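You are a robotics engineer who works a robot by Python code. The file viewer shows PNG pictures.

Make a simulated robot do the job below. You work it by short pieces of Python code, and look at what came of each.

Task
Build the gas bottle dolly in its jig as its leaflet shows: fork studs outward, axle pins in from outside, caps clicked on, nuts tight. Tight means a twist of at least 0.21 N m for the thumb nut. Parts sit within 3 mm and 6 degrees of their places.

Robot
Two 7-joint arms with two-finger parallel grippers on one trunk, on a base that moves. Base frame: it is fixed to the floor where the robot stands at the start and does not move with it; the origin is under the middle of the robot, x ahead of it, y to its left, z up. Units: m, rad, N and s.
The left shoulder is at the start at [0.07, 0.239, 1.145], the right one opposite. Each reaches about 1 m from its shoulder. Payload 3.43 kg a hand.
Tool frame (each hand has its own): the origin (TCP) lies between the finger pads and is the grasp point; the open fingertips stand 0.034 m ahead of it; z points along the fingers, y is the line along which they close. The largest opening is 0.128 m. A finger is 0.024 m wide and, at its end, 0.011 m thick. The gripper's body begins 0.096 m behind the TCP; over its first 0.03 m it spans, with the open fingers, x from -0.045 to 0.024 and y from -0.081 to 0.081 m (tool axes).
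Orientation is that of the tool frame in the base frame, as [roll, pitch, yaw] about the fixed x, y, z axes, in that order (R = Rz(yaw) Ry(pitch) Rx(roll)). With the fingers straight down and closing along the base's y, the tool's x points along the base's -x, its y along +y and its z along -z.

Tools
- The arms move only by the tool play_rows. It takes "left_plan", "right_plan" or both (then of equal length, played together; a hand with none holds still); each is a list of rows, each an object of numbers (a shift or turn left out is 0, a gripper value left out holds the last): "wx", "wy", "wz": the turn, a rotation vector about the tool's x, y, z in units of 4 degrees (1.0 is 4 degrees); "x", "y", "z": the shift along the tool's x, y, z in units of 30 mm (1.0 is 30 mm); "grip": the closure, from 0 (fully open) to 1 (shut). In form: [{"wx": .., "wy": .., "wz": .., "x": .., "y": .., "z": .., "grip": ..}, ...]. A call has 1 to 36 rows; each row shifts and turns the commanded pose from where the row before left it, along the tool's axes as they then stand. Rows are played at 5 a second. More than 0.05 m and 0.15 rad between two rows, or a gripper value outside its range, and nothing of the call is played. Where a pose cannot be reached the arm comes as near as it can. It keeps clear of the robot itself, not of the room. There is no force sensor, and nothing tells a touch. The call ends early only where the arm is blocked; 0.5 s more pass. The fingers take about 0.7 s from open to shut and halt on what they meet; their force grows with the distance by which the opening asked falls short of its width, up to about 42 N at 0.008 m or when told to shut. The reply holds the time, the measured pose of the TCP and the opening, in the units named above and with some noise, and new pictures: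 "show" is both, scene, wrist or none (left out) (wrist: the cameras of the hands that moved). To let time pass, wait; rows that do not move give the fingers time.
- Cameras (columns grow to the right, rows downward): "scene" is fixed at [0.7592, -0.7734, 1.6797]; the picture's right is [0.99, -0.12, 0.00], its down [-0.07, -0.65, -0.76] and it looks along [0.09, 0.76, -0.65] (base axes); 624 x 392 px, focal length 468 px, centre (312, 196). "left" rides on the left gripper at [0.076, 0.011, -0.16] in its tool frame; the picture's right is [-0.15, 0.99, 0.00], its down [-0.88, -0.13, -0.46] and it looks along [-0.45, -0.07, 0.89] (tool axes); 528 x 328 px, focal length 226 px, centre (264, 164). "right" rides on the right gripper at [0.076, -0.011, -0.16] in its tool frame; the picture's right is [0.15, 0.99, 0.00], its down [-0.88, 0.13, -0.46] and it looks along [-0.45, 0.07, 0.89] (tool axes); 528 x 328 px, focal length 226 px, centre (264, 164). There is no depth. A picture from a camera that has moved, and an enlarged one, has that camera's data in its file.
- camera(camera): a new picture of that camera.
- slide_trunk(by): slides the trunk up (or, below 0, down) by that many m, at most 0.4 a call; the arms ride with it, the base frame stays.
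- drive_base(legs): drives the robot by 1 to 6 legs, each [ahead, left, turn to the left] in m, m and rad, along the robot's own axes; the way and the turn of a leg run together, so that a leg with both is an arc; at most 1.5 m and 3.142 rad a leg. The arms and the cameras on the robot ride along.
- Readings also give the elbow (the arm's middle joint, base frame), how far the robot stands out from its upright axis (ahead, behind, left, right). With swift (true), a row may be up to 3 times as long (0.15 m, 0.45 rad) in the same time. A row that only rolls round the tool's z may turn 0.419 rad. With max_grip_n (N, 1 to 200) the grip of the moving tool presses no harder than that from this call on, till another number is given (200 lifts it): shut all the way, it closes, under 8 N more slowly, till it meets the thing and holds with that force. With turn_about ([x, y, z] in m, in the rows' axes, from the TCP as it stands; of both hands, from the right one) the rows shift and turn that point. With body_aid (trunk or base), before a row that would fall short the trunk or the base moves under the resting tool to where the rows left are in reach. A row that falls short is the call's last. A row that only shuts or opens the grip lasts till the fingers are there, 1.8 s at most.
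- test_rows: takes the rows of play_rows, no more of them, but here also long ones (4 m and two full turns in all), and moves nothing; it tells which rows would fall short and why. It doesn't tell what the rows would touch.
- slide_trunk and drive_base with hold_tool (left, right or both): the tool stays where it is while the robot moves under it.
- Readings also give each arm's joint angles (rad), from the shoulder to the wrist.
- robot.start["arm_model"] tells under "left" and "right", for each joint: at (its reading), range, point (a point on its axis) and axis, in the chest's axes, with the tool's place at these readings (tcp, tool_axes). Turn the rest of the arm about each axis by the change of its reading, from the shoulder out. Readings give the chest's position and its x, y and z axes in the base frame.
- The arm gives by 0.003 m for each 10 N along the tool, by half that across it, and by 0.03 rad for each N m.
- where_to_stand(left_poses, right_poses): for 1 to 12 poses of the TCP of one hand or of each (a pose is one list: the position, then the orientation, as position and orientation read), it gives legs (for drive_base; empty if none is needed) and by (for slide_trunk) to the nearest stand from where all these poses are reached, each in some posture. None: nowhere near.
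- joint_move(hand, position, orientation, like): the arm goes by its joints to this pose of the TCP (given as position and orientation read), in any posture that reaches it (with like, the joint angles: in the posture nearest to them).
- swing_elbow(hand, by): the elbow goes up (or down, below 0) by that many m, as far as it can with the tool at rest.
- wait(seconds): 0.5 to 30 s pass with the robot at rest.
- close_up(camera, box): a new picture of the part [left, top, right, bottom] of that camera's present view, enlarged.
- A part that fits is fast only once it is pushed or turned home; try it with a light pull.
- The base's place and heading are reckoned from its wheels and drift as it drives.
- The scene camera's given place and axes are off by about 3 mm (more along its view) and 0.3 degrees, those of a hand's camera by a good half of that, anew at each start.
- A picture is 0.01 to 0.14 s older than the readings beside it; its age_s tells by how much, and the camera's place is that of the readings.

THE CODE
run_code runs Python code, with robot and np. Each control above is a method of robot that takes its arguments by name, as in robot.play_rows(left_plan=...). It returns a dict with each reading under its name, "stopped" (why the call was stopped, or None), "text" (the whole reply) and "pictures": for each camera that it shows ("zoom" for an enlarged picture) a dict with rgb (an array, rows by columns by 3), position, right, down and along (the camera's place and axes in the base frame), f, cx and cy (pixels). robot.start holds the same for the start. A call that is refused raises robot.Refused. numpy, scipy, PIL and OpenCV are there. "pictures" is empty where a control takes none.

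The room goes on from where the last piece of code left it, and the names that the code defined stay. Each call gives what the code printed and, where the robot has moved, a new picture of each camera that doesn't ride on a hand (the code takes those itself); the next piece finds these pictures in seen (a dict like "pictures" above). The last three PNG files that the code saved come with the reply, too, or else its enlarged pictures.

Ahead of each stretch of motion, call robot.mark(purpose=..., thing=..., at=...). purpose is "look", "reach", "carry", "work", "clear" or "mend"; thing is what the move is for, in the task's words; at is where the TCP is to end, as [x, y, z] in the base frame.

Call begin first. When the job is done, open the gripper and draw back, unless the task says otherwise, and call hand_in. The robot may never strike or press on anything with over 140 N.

Request:
begin()

```text
The code runs in /workdir/runs/start0.
clock: 0.0
left_position: [0.6352, 0.2415, 1.1648]
left_orientation: [-3.141, -0.002, -3.141]
left_opening: 0.1279
left_joint angles: [1.85, 0.618, -1.306, 1.459, 1.766, -2.011, 0.916]
left_elbow: [0.4212, 0.4592, 1.256]
right_position: [0.4759, -0.2147, 1.1571]
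right_orientation: [3.141, 0.0, -3.141]
right_opening: 0.1282
right_joint angles: [1.819, 0.737, -1.143, 2.005, -1.121, 2.009, -1.733]
right_elbow: [0.3963, -0.5056, 1.2388]
trunk travel left (down, up): [-0.625, 0.315]
robot x, y, heading: [0.0023, 0.0001, -0.001]
stands out: [0.693, 0.299, 0.545, 0.586]
chest position: [0.0044, -0.0001, 1.1444]
chest axes: [[1.0, 0.0, -0.0043], [0.0, 1.0, 0.0001], [0.0043, -0.0001, 1.0]]
at 0 s; pictures: scene
```

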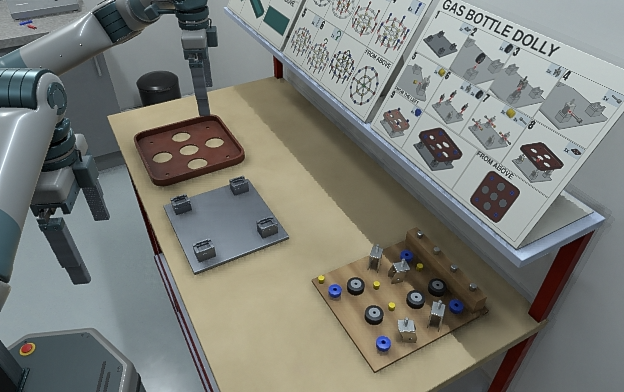

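```python
from PIL import Image
import json
print(robot.start.keys())
print(robot.start['text'])
print(json.dumps(robot.start['arm_model'],default=str))
def save(p,name,scale=1):
    im=Image.fromarray(p['rgb'])
    if scale!=1: im=im.resize((int(im.width*scale),int(im.height*scale)),Image.LANCZOS)
    im.save(name)
def meta(p): return {k:v for k,v in p.items() if k!='rgb'}
r=robot.close_up(camera='scene',box=[370,0,624,250]); p=r['pictures']['zoom']; print(p['rgb'].shape,meta(p)); save(p,'a.png')
r=robot.close_up(camera='scene',box=[300,220,500,380]); p=r['pictures']['zoom']; print(p['rgb'].shape,meta(p)); save(p,'b.png')
r=robot.close_up(camera='scene',box=[120,100,300,280]); p=r['pictures']['zoom']; print(p['rgb'].shape,meta(p)); save(p,'c.png')
```

```text
dict_keys(['stopped', 'text', 'clock', 'left_position', 'left_orientation', 'left_opening', 'left_joint angles', 'left_elbow', 'right_position', 'right_orientation', 'right_opening', 'right_joint angles', 'right_elbow', 'trunk travel left (down, up)', 'robot x, y, heading', 'stands out', 'chest position', 'chest axes', 'pictures', 'arm_model'])
clock: 0.0
left_position: [0.6352, 0.2415, 1.1648]
left_orientation: [-3.141, -0.002, -3.141]
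left_opening: 0.1279
left_joint angles: [1.85, 0.618, -1.306, 1.459, 1.766, -2.011, 0.916]
left_elbow: [0.4212, 0.4592, 1.256]
right_position: [0.4759, -0.2147, 1.1571]
right_orientation: [3.141, 0.0, -3.141]
right_opening: 0.1282
right_joint angles: [1.819, 0.737, -1.143, 2.005, -1.121, 2.009, -1.733]
right_elbow: [0.3963, -0.5056, 1.2388]
trunk travel left (down, up): [-0.625, 0.315]
robot x, y, heading: [0.0023, 0.0001, -0.001]
stands out: [0.693, 0.299, 0.545, 0.586]
chest position: [0.0044, -0.0001, 1.1444]
chest axes: [[1.0, 0.0, -0.0043], [0.0, 1.0, 0.0001], [0.0043, -0.0001, 1.0]]
{"left": {"at": [1.84918, 0.61854, -1.30568, 1.45997, 1.7661, -2.01149, 0.91665], "range": [[-1.15192, 2.96706], [-0.40143, 2.56563], [-2.56563, 2.56563], [0.03491, 2.51327], [-2.86234, 2.86234], [-2.00713, 2.00713], [-3.00197, 3.00197]], "point": [[0.0651, 0.1634, 0.0006], [0.0651, 0.2395, 0.0006], [0.1657, 0.314, 0.0298], [0.4155, 0.4622, 0.1113], [0.4982, 0.4066, 0.1635], [0.6236, 0.2424, 0.2621], [0.624, 0.2424, 0.2071]], "axis": [[0.0, -1.0, 0.0001], [-0.2789, 0.0001, 0.9603], [-0.7824, -0.5798, -0.2272], [0.4151, -0.2136, -0.8843], [-0.548, 0.7173, -0.4304], [-0.793, -0.6092, -0.0056], [-0.0071, 0.0, 1.0]], "slides": [false, false, false, false, false, false, false], "tcp": [0.6253, 0.2424, 0.0261], "tool_axes": [[-1.0, -0.0009, -0.0071], [-0.0009, 1.0, 0.0], [0.0071, 0.0, -1.0]]}, "right": {"at": [1.81793, 0.73723, -1.14284, 2.00486, -1.12102, 2.00887, -1.73241], "range": [[-1.15192, 2.96706], [-0.40143, 2.56563], [-2.56563, 2.56563], [0.03491, 2.51327], [-2.86234, 2.86234], [-2.00713, 2.00713], [-3.00197, 3.00197]], "point": [[0.0651, -0.1632, 0.0007], [0.0651, -0.2394, 0.0007], [0.1573, -0.3258, 0.0243], [0.3883, -0.5054, 0.0976], [0.4315, -0.4198, 0.1565], [0.4641, -0.2152, 0.2538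], [0.4645, -0.2152, 0.1988]], "axis": [[0.0, -1.0, 0.0001], [0.2487, -0.0001, -0.9686], [0.717, -0.6723, 0.1842], [-0.4965, -0.3071, 0.8119], [0.1423, 0.8938, 0.4252], [-0.987, 0.1607, -0.0074], [0.0075, -0.0001, -1.0]], "slides": [false, false, false, false, false, false, false], "tcp": [0.4659, -0.2152, 0.0178], "tool_axes": [[-1.0, -0.0002, -0.0075], [-0.0002, 1.0, -0.0001], [0.0075, -0.0001, -1.0]]}}
(392, 624, 3) {'position': array([ 0.7592, -0.7734,  1.6797]), 'right': array([ 0.9933, -0.1154,  0.    ]), 'down': array([-0.075 , -0.6455, -0.7601]), 'along': array([ 0.0877,  0.755 , -0.6498]), 'f': 734.6, 'cx': 134.8, 'cy': 307.3, 'age_s': 0.028}
(392, 624, 3) {'position': array([ 0.7592, -0.7734,  1.6797]), 'right': array([ 0.9933, -0.1154,  0.    ]), 'down': array([-0.075 , -0.6455, -0.7601]), 'along': array([ 0.0877,  0.755 , -0.6498]), 'f': 1147.9, 'cx': 96.4, 'cy': -58.8, 'age_s': 0.028}
(392, 624, 3) {'position': array([ 0.7592, -0.7734,  1.6797]), 'right': array([ 0.9933, -0.1154,  0.    ]), 'down': array([-0.075 , -0.6455, -0.7601]), 'along': array([ 0.0877,  0.755 , -0.6498]), 'f': 1020.3, 'cx': 534.1, 'cy': 209.1, 'age_s': 0.028}
at 0 s; pictures: a.png, b.png, c.png
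```

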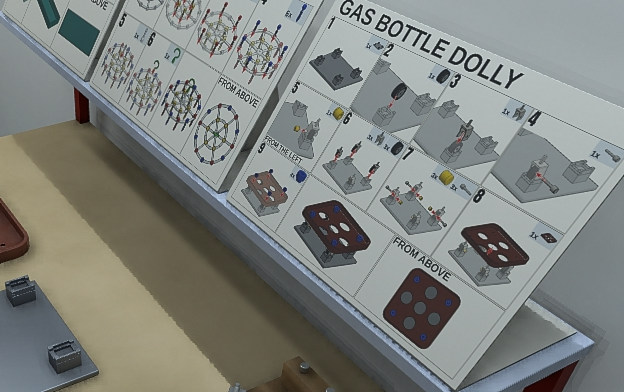

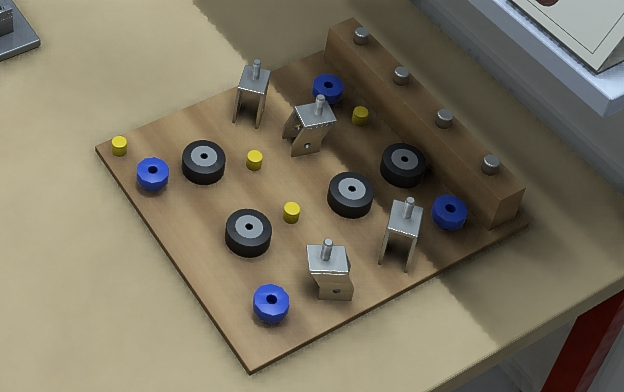

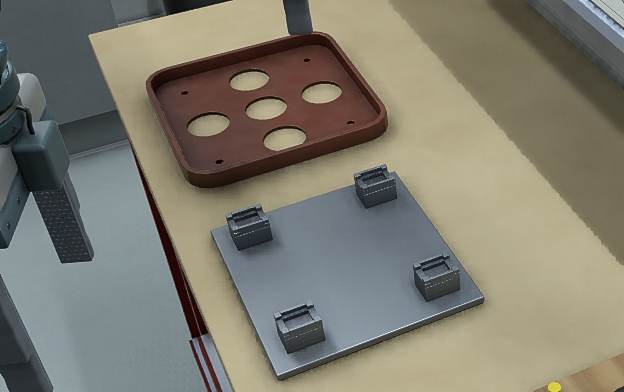

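```python
import cv2
def zoom(box,cam='scene'):
    return robot.close_up(camera=cam,box=box)['pictures']['zoom']
def z4(boxes,name,cam='scene'):
    ims=[zoom(b,cam)['rgb'] for b in boxes]
    while len(ims)%2: ims.append(np.zeros_like(ims[0]))
    rows=[np.hstack(ims[i:i+2]) for i in range(0,len(ims),2)]
    Image.fromarray(np.vstack(rows)).save(name)
z4([[410,20,514,85],[470,40,574,105],[520,65,624,130],[385,50,489,115]],'a.png')
z4([[420,85,524,150],[490,125,594,190],[365,95,469,160],[440,165,544,230]],'b.png')
```

```text
at 0 s; pictures: a.png, b.png
```

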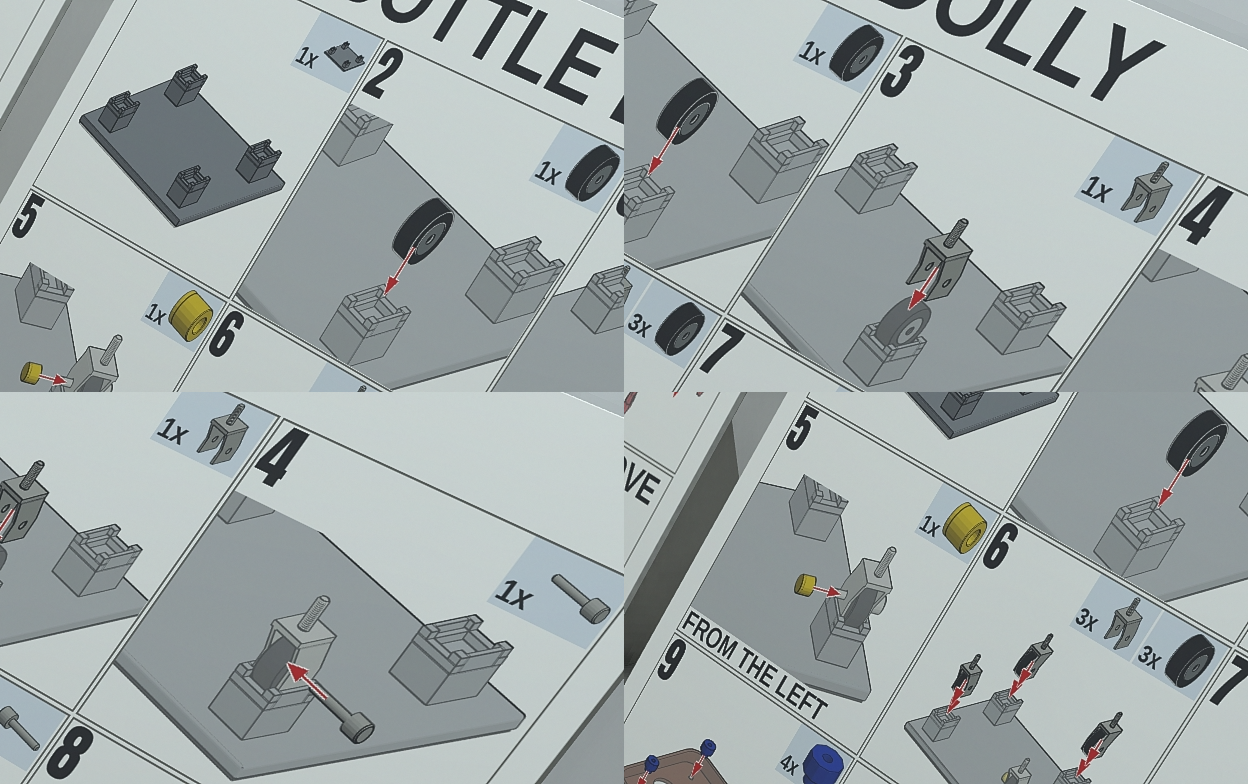

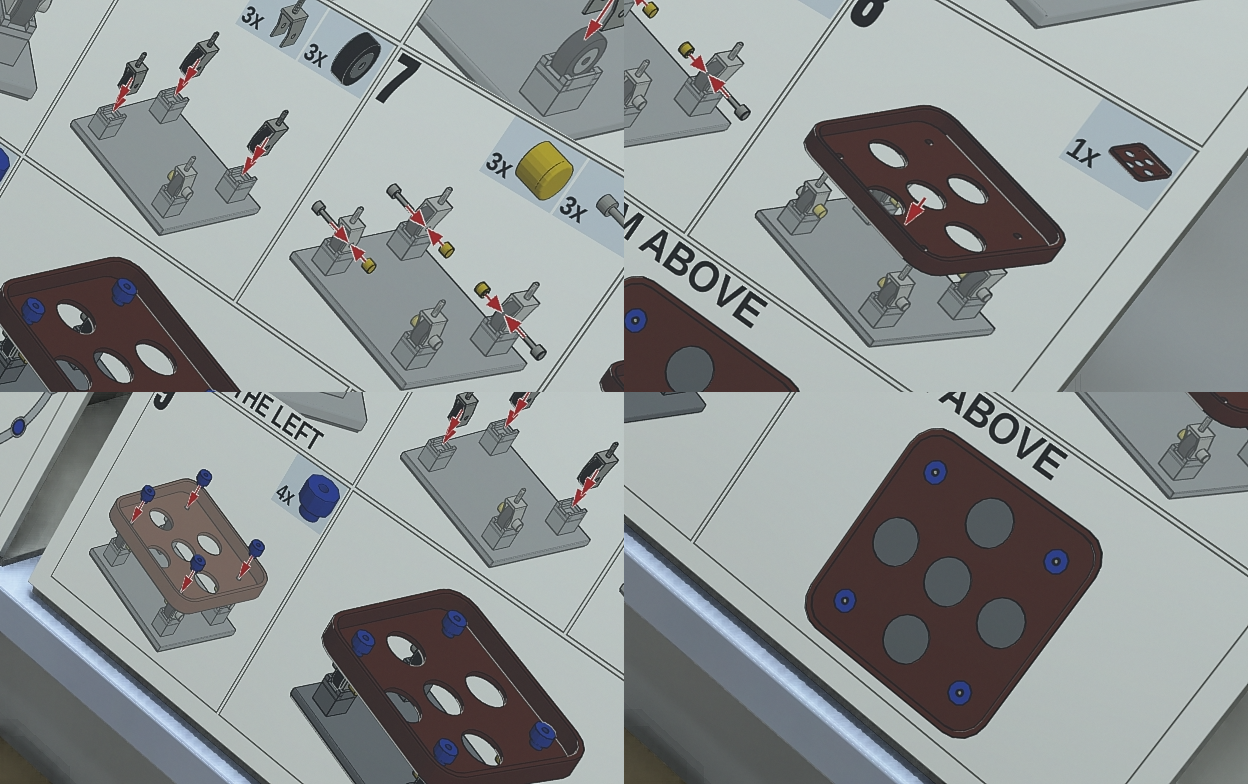

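```python
L0=robot.camera(camera='left')['pictures']['left']; R0=robot.camera(camera='right')['pictures']['right']
print(meta(L0),meta(R0))
Image.fromarray(np.vstack([L0['rgb'],R0['rgb']])).resize((1056,1312),Image.LANCZOS).save('a.png')
z4([[305,255,409,320],[360,225,464,290],[340,305,444,370],[400,265,504,330]],'b.png')
z4([[150,180,254,245],[205,165,309,230],[160,220,264,285],[130,110,254,188]],'c.png')
```

```text
{'position': array([0.5606, 0.2534, 1.3251]), 'right': array([ 1.474e-01,  9.891e-01, -8.000e-04]), 'down': array([ 0.881 , -0.131 ,  0.4548]), 'along': array([ 0.4497, -0.0677, -0.8907]), 'f': 225.5, 'cx': 264.0, 'cy': 164.0, 'age_s': 0.024} {'position': array([ 0.4   , -0.2262,  1.3191]), 'right': array([-1.472e-01,  9.891e-01,  3.000e-04]), 'down': array([0.8809, 0.131 , 0.4549]), 'along': array([ 0.4499,  0.0672, -0.8906]), 'f': 225.5, 'cx': 264.0, 'cy': 164.0, 'age_s': 0.04}
at 0 s; pictures: a.png, b.png, c.png
```

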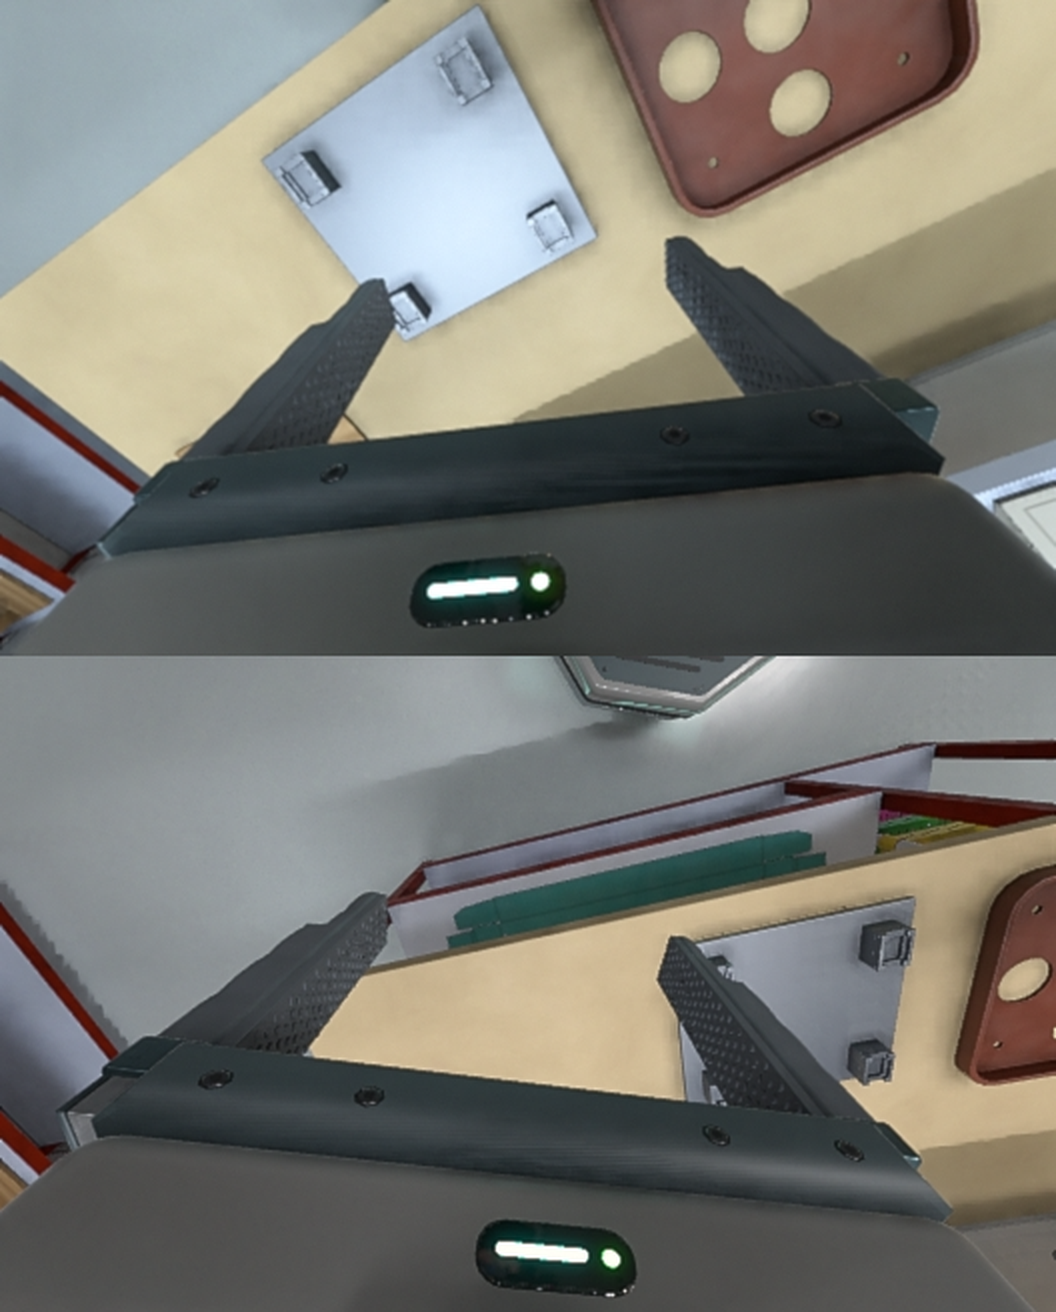

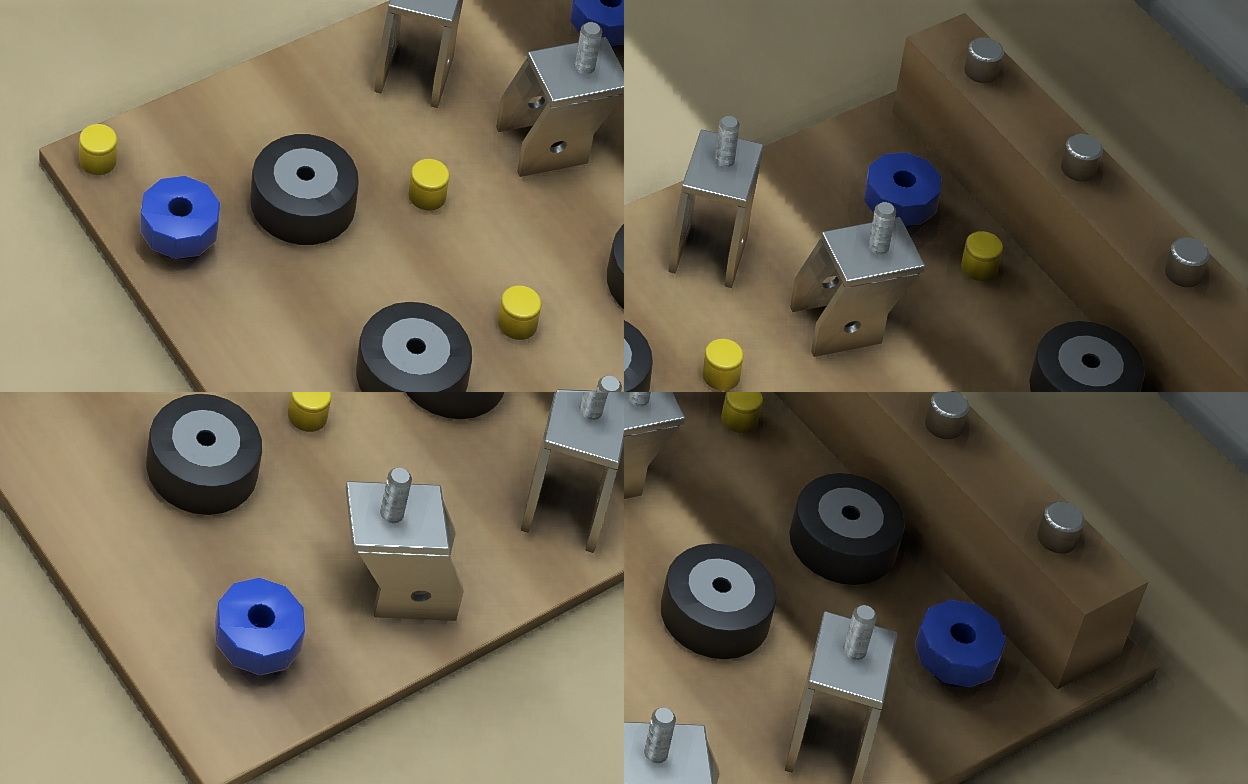

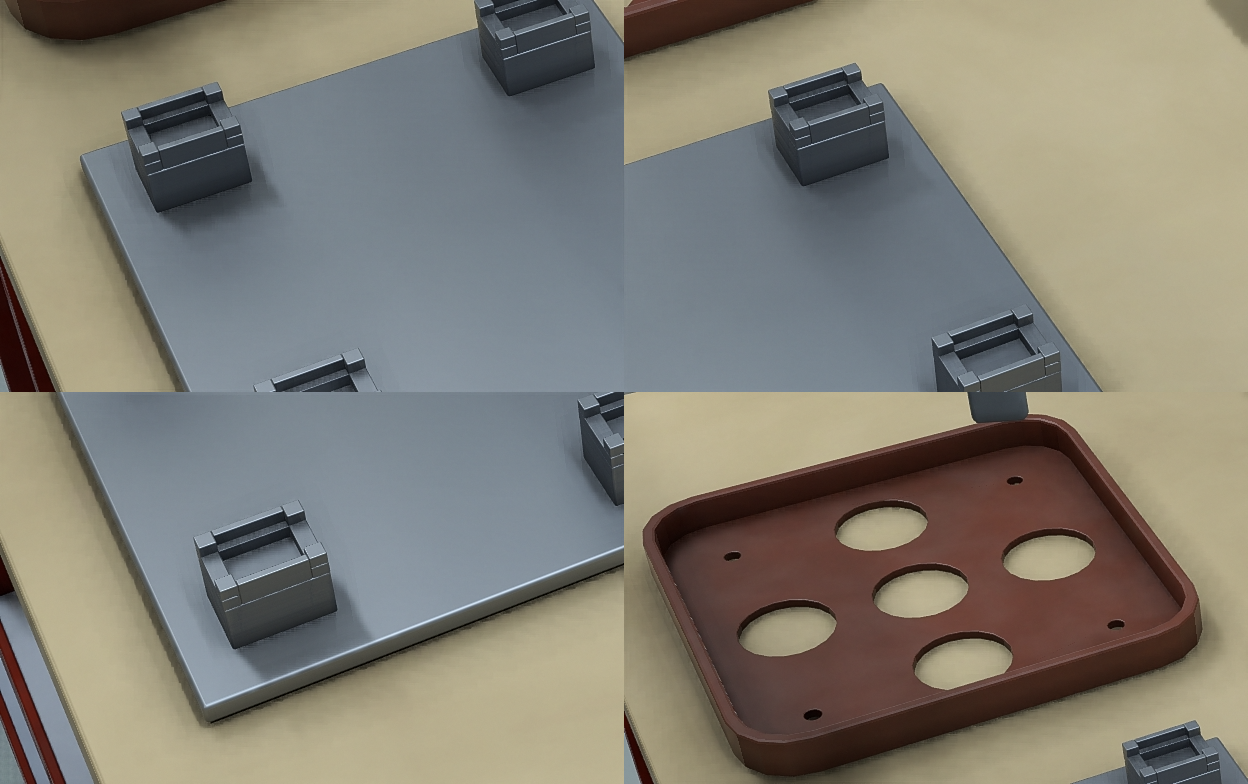

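```python
import time, pickle
from scipy.spatial.transform import Rotation as Rot
from scipy.optimize import least_squares
SZ={'scene':(624,392),'left':(528,328),'right':(528,328)}
class View:
    def __init__(s,p,cam=None):
        s.rgb=p['rgb']; s.pos=np.array(p['position'],float)
        R=np.array([p['right'],p['down'],p['along']],float).T
        U,_,Vt=np.linalg.svd(R); s.R=U@Vt
        s.f=p['f']; s.cx=p['cx']; s.cy=p['cy']; s.cam=cam
    def ray(s,u,v):
        d=s.R@np.array([(u-s.cx)/s.f,(v-s.cy)/s.f,1.0]); return d/np.linalg.norm(d)
    def proj(s,P):
        q=(np.asarray(P,float)-s.pos)@s.R
        return np.stack([s.cx+s.f*q[...,0]/q[...,2],s.cy+s.f*q[...,1]/q[...,2]],-1)
    def atz(s,u,v,z):
        d=s.ray(u,v); return s.pos+d*(z-s.pos[2])/d[2]
def tri(obs):
    A=np.zeros((3,3));b=np.zeros(3)
    for v,u,w in obs:
        d=v.ray(u,w);M=np.eye(3)-np.outer(d,d);A+=M;b+=M@v.pos
    P=np.linalg.solve(A,b)
    e=[np.linalg.norm(np.cross(v.ray(u,w),P-v.pos)) for v,u,w in obs]
    return P,np.round(np.array(e)*1000,2)
t=time.time()
for cam,box in [('scene',[104,65.333,208,130.667]),('scene',[0,0,104,65]),('left',[0,0,88,54]),('left',[88,54,176,109]),('left',[100,50,140,75])]:
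    try:
        r=robot.close_up(camera=cam,box=box); p=r['pictures']['zoom']; print(box,p['rgb'].shape,meta(p)); 
    except Exception as e: print(box,e)
print(r['text']); print(time.time()-t)
```

```text
[104, 65.333, 208, 130.667] (392, 624, 3) {'position': array([ 0.7592, -0.7734,  1.6797]), 'right': array([ 0.9933, -0.1154,  0.    ]), 'down': array([-0.075 , -0.6455, -0.7601]), 'along': array([ 0.0877,  0.755 , -0.6498]), 'f': 2808.3, 'cx': 1247.0, 'cy': 783.4, 'age_s': 0.028}
[0, 0, 104, 65] (392, 624, 3) {'position': array([ 0.7592, -0.7734,  1.6797]), 'right': array([ 0.9933, -0.1154,  0.    ]), 'down': array([-0.075 , -0.6455, -0.7601]), 'along': array([ 0.0877,  0.755 , -0.6498]), 'f': 2811.1, 'cx': 1872.0, 'cy': 1176.0, 'age_s': 0.028}
[0, 0, 88, 54] (328, 528, 3) {'position': array([0.5606, 0.2534, 1.3251]), 'right': array([ 1.474e-01,  9.891e-01, -8.000e-04]), 'down': array([ 0.881 , -0.131 ,  0.4548]), 'along': array([ 0.4497, -0.0677, -0.8907]), 'f': 1352.9, 'cx': 1584.0, 'cy': 984.0, 'age_s': 0.024}
[88, 54, 176, 109] (328, 528, 3) {'position': array([0.5606, 0.2534, 1.3251]), 'right': array([ 1.474e-01,  9.891e-01, -8.000e-04]), 'down': array([ 0.881 , -0.131 ,  0.4548]), 'along': array([ 0.4497, -0.0677, -0.8907]), 'f': 1344.7, 'cx': 1051.2, 'cy': 656.0, 'age_s': 0.024}
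[100, 50, 140, 75] (328, 528, 3) {'position': array([0.5606, 0.2534, 1.3251]), 'right': array([ 1.474e-01,  9.891e-01, -8.000e-04]), 'down': array([ 0.881 , -0.131 ,  0.4548]), 'along': array([ 0.4497, -0.0677, -0.8907]), 'f': 2958.4, 'cx': 2153.3, 'cy': 1495.7, 'age_s': 0.024}
13.12 times; it has an f, cx and cy of its own
3.169951915740967
at 0 s; pictures: 025_zoom.png, 026_zoom.png, 027_zoom.png
```

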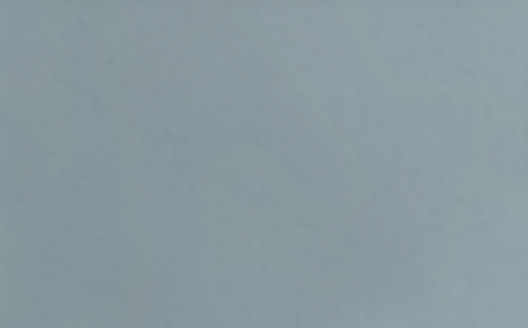

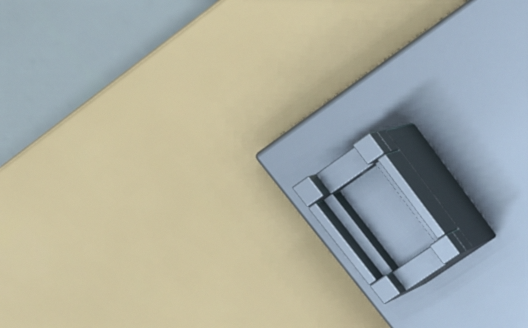

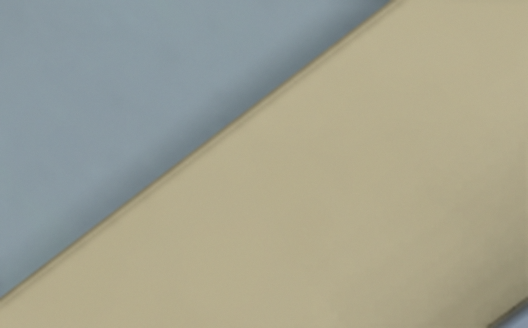

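```python
def mosaic(cam,box=None,k=6):
    W,H=SZ[cam]
    base=robot.camera(camera=cam)['pictures'][cam]
    if box is None: box=[0,0,W,H]
    x0,y0,x1,y1=[int(round(b)) for b in box]
    x0=max(0,x0);y0=max(0,y0);x1=min(W,x1);y1=min(H,y1)
    tw,th=W/k,H/k
    nx=max(1,int(np.ceil((x1-x0)/(tw-1)-1e-6)));ny=max(1,int(np.ceil((y1-y0)/(th-1)-1e-6)))
    out=np.zeros(((y1-y0)*k,(x1-x0)*k,3),np.uint8)
    F=base['f']*k; CX=(base['cx']-x0)*k; CY=(base['cy']-y0)*k
    ps=[]
    for j in range(ny):
        for i in range(nx):
            a=min(max(x0-0.5+i*(tw-1),0),W-tw); b=min(max(y0-0.5+j*(th-1),0),H-th)
            p=zoom([a,b,a+tw,b+th],cam); ps.append(p)
            s=F/p['f']
            if abs(s-1)<4e-4: s=1.0
            M=np.array([[s,0,CX-s*p['cx']+0.5*s-0.5],[0,s,CY-s*p['cy']+0.5*s-0.5]])
            w=cv2.warpAffine(p['rgb'],M,(out.shape[1],out.shape[0]),flags=cv2.INTER_CUBIC,borderMode=cv2.BORDER_REPLICATE)
            m=cv2.warpAffine(np.ones(p['rgb'].shape[:2],np.uint8),M,(out.shape[1],out.shape[0]),flags=cv2.INTER_NEAREST)>0
            out[m]=w[m]
    q=dict(base); q.update(rgb=out,f=F,cx=CX,cy=CY)
    for key in ['position','right','down','along']: q[key]=np.mean([np.array(p[key]) for p in ps+[base]],0)
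    return View(q,cam)
t=time.time()
S0=mosaic('scene'); ML0=mosaic('left',[100,0,528,200]); MR0=mosaic('right',[300,90,528,240])
print(time.time()-t)
from PIL import ImageDraw
def crop(v,c,hw,hh=None,s=2,grid=50,pts=None,lines=None,gain=1.0):
    if hh is None: hh=hw
    c=np.asarray(c,float)
    if len(c)==3: c=v.proj(c)
    x0=int(round(c[0]-hw));y0=int(round(c[1]-hh))
    im=Image.fromarray(v.rgb).crop((x0,y0,x0+2*hw,y0+2*hh)).resize((int(2*hw*s),int(2*hh*s)),Image.BICUBIC)
    if gain!=1: im=Image.fromarray((255*(np.array(im)/255.)**(1/gain)).astype(np.uint8))
    d=ImageDraw.Draw(im)
    if grid:
        for x in range((x0//grid+1)*grid,x0+2*hw,grid):
            d.line([((x-x0)*s,0),((x-x0)*s,8)],fill=(255,0,0)); d.text(((x-x0)*s+2,8),str(x),fill=(255,0,0))
        for y in range((y0//grid+1)*grid,y0+2*hh,grid):
            d.line([(0,(y-y0)*s),(8,(y-y0)*s)],fill=(255,0,0)); d.text((10,(y-y0)*s-5),str(y),fill=(255,0,0))
    if lines is not None:
        for l in lines:
            l=np.asarray(l,float)
            q=v.proj(l) if l.shape[-1]==3 else l
            d.line([((a-x0)*s,(b-y0)*s) for a,b in q],fill=(0,255,0),width=1)
    if pts is not None:
        for P in pts:
            P=np.asarray(P,float)
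            a,b=v.proj(P) if len(P)==3 else P
            a=(a-x0)*s;b=(b-y0)*s
            d.line([(a-4,b),(a+4,b)],fill=(255,0,255)); d.line([(a,b-4),(a,b+4)],fill=(255,0,255))
    return im
def tile(ims,name,n=2):
    w=max(i.width for i in ims);h=max(i.height for i in ims);m=(len(ims)+n-1)//n
    o=Image.new('RGB',(w*n,h*m))
    for k,i in enumerate(ims): o.paste(i,((k%n)*w,(k//n)*h))
    o.save(name)
tile([crop(S0,[1350,1350],420,320,s=1.5,grid=100)],'a.png',1)
tile([crop(ML0,[700,520],560,520,s=1.1,grid=100)],'b.png',1)
tile([crop(MR0,[680,450],680,450,s=1,grid=100)],'c.png',1)
```

```text
112.56580853462219
at 0 s; pictures: a.png, b.png, c.png
```

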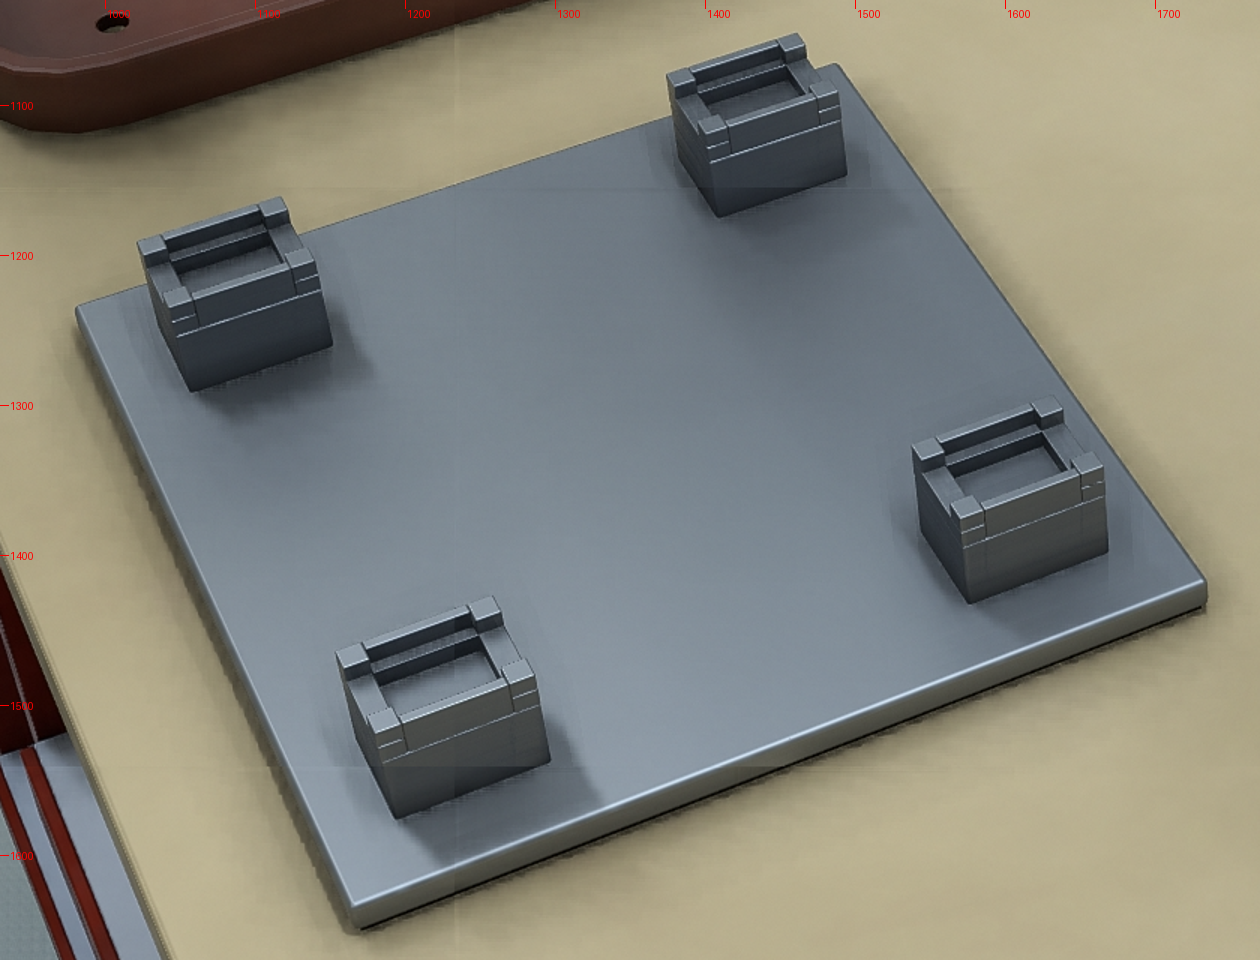

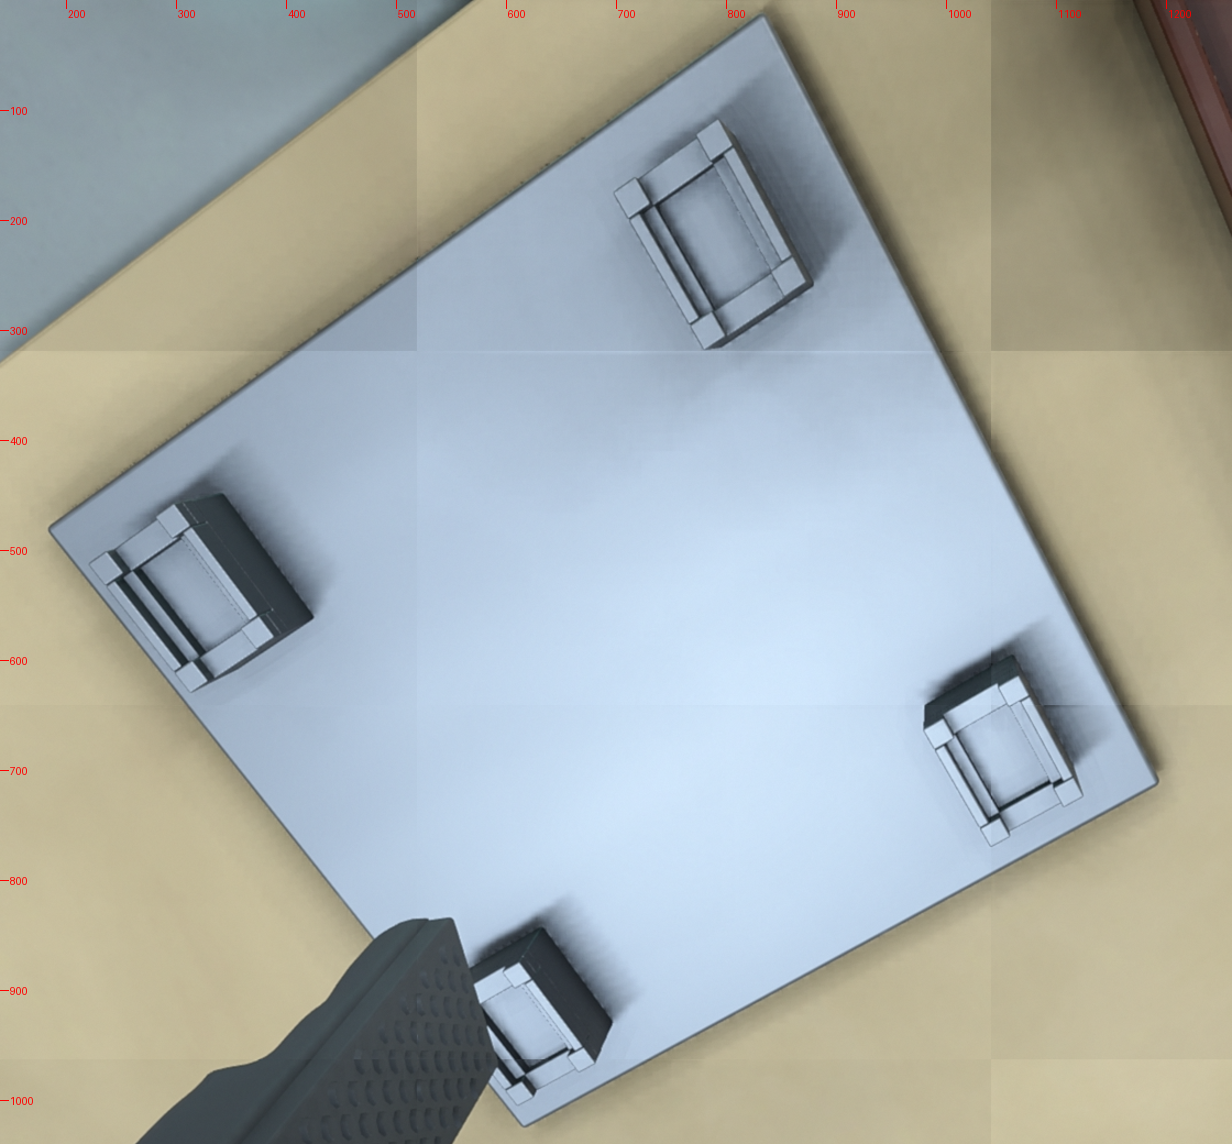

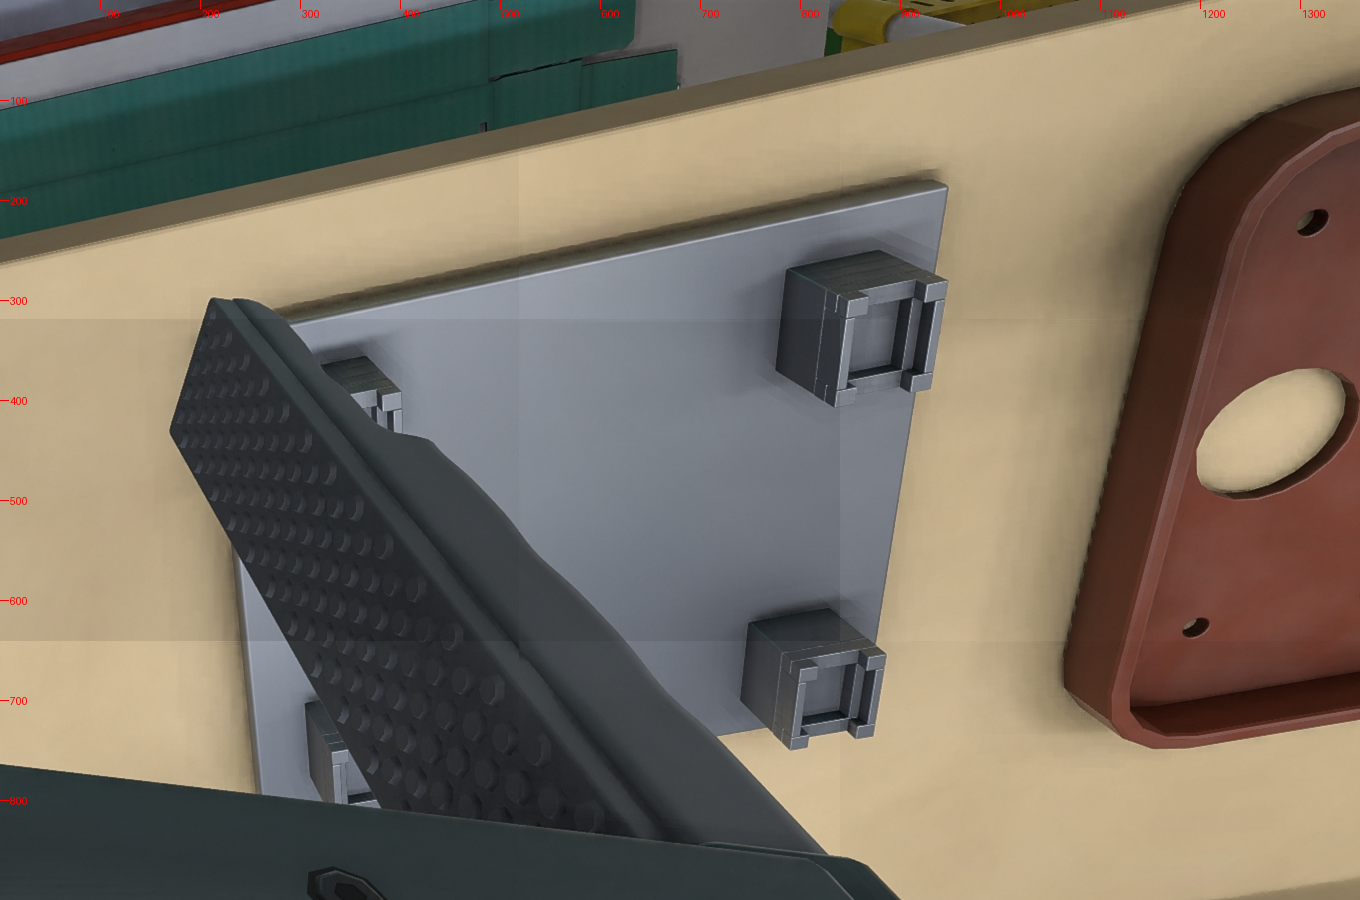

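```python
sc=lambda a,b:(S0,930+a/1.5,1030+b/1.5)
lc=lambda a,b:(ML0,140+a/1.1,b/1.1)
rc=lambda a,b:(MR0,a,b)
np.set_printoptions(precision=4,suppress=True,linewidth=160)
for n,o in dict(A=[sc(76,308),lc(764,15),rc(947,186)],B=[sc(836,63),lc(1158,782)],C=[sc(353,906),lc(48,528)],D=[sc(1206,580),lc(524,1126)],
  A1=[sc(137,241),lc(718,120),rc(948,281)],A2=[sc(283,197),lc(806,280),rc(932,374)],A3=[sc(167,302),lc(613,193),rc(847,299)],A4=[sc(315,258),lc(705,349),rc(836,406)]).items():
    print(n,*tri(o))
tile([crop(S0,[1085,1225],80,s=4,grid=20,gain=1.3),crop(ML0,[788,212],110,s=2.9,grid=20),crop(MR0,[862,330],100,s=3.2,grid=20,gain=1.3),crop(S0,[1225,1500],80,s=4,grid=20,gain=1.3)],'a.png')
```

```text
A [0.4752 0.2181 0.8321] [7.32 5.23 2.26]
B [0.702  0.3071 0.8371] [4.96 4.96]
C [ 0.5724 -0.0288  0.8317] [4.22 4.22]
D [0.8006 0.0625 0.8346] [3.28 3.28]
A1 [0.5014 0.2042 0.868 ] [7.07 5.1  2.16]
A2 [0.5397 0.2209 0.8657] [4.88 5.78 1.1 ]
A3 [0.5133 0.1733 0.8687] [6.79 5.19 2.1 ]
A4 [0.5534 0.1896 0.8686] [6.2  4.84 1.65]
at 0 s; pictures: a.png
```

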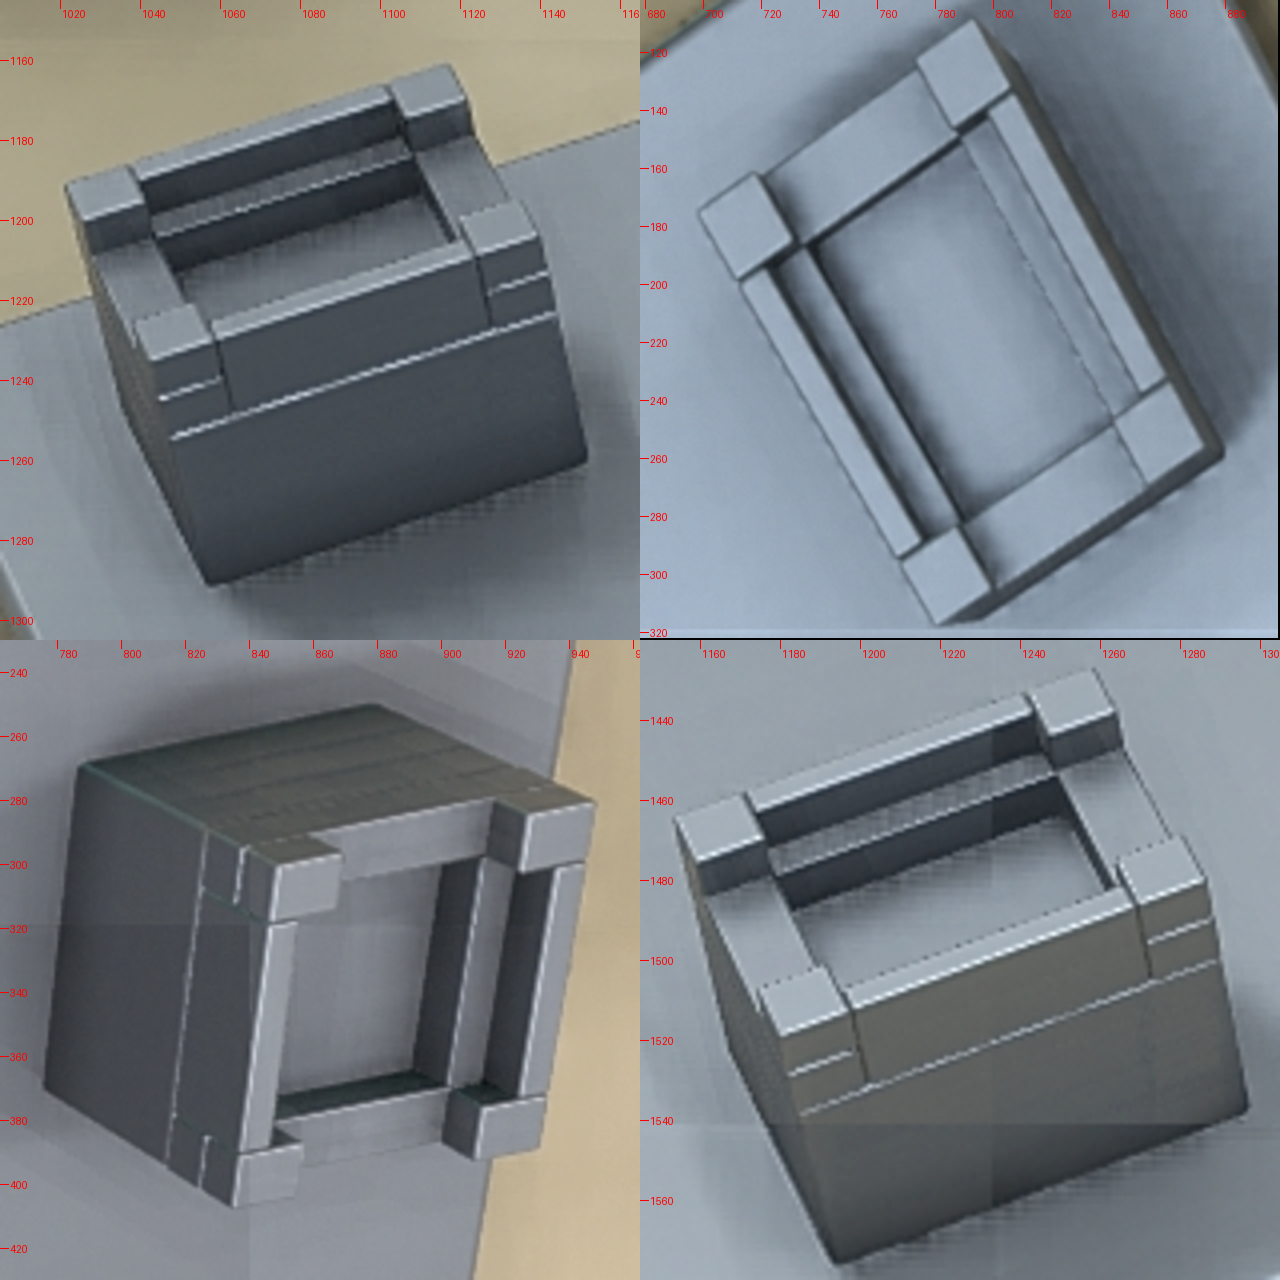

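```python
tile([crop(S0,[1435,1115],80,s=4,grid=0,gain=1.3),crop(S0,[1605,1365],80,s=4,grid=0,gain=1.3),crop(ML0,[1050,680],100,s=3.2,grid=0),crop(ML0,[322,535],125,s=2.56,grid=0)],'a.png')
tile([crop(S0,[1140,900],360,240,s=1.75,grid=0,gain=1.3)],'b.png',1)
tile([crop(ML0,[1780,340],640,340,s=1,grid=0,gain=1.3)],'c.png',1)
```

```text
at 0 s; pictures: a.png, b.png, c.png
```

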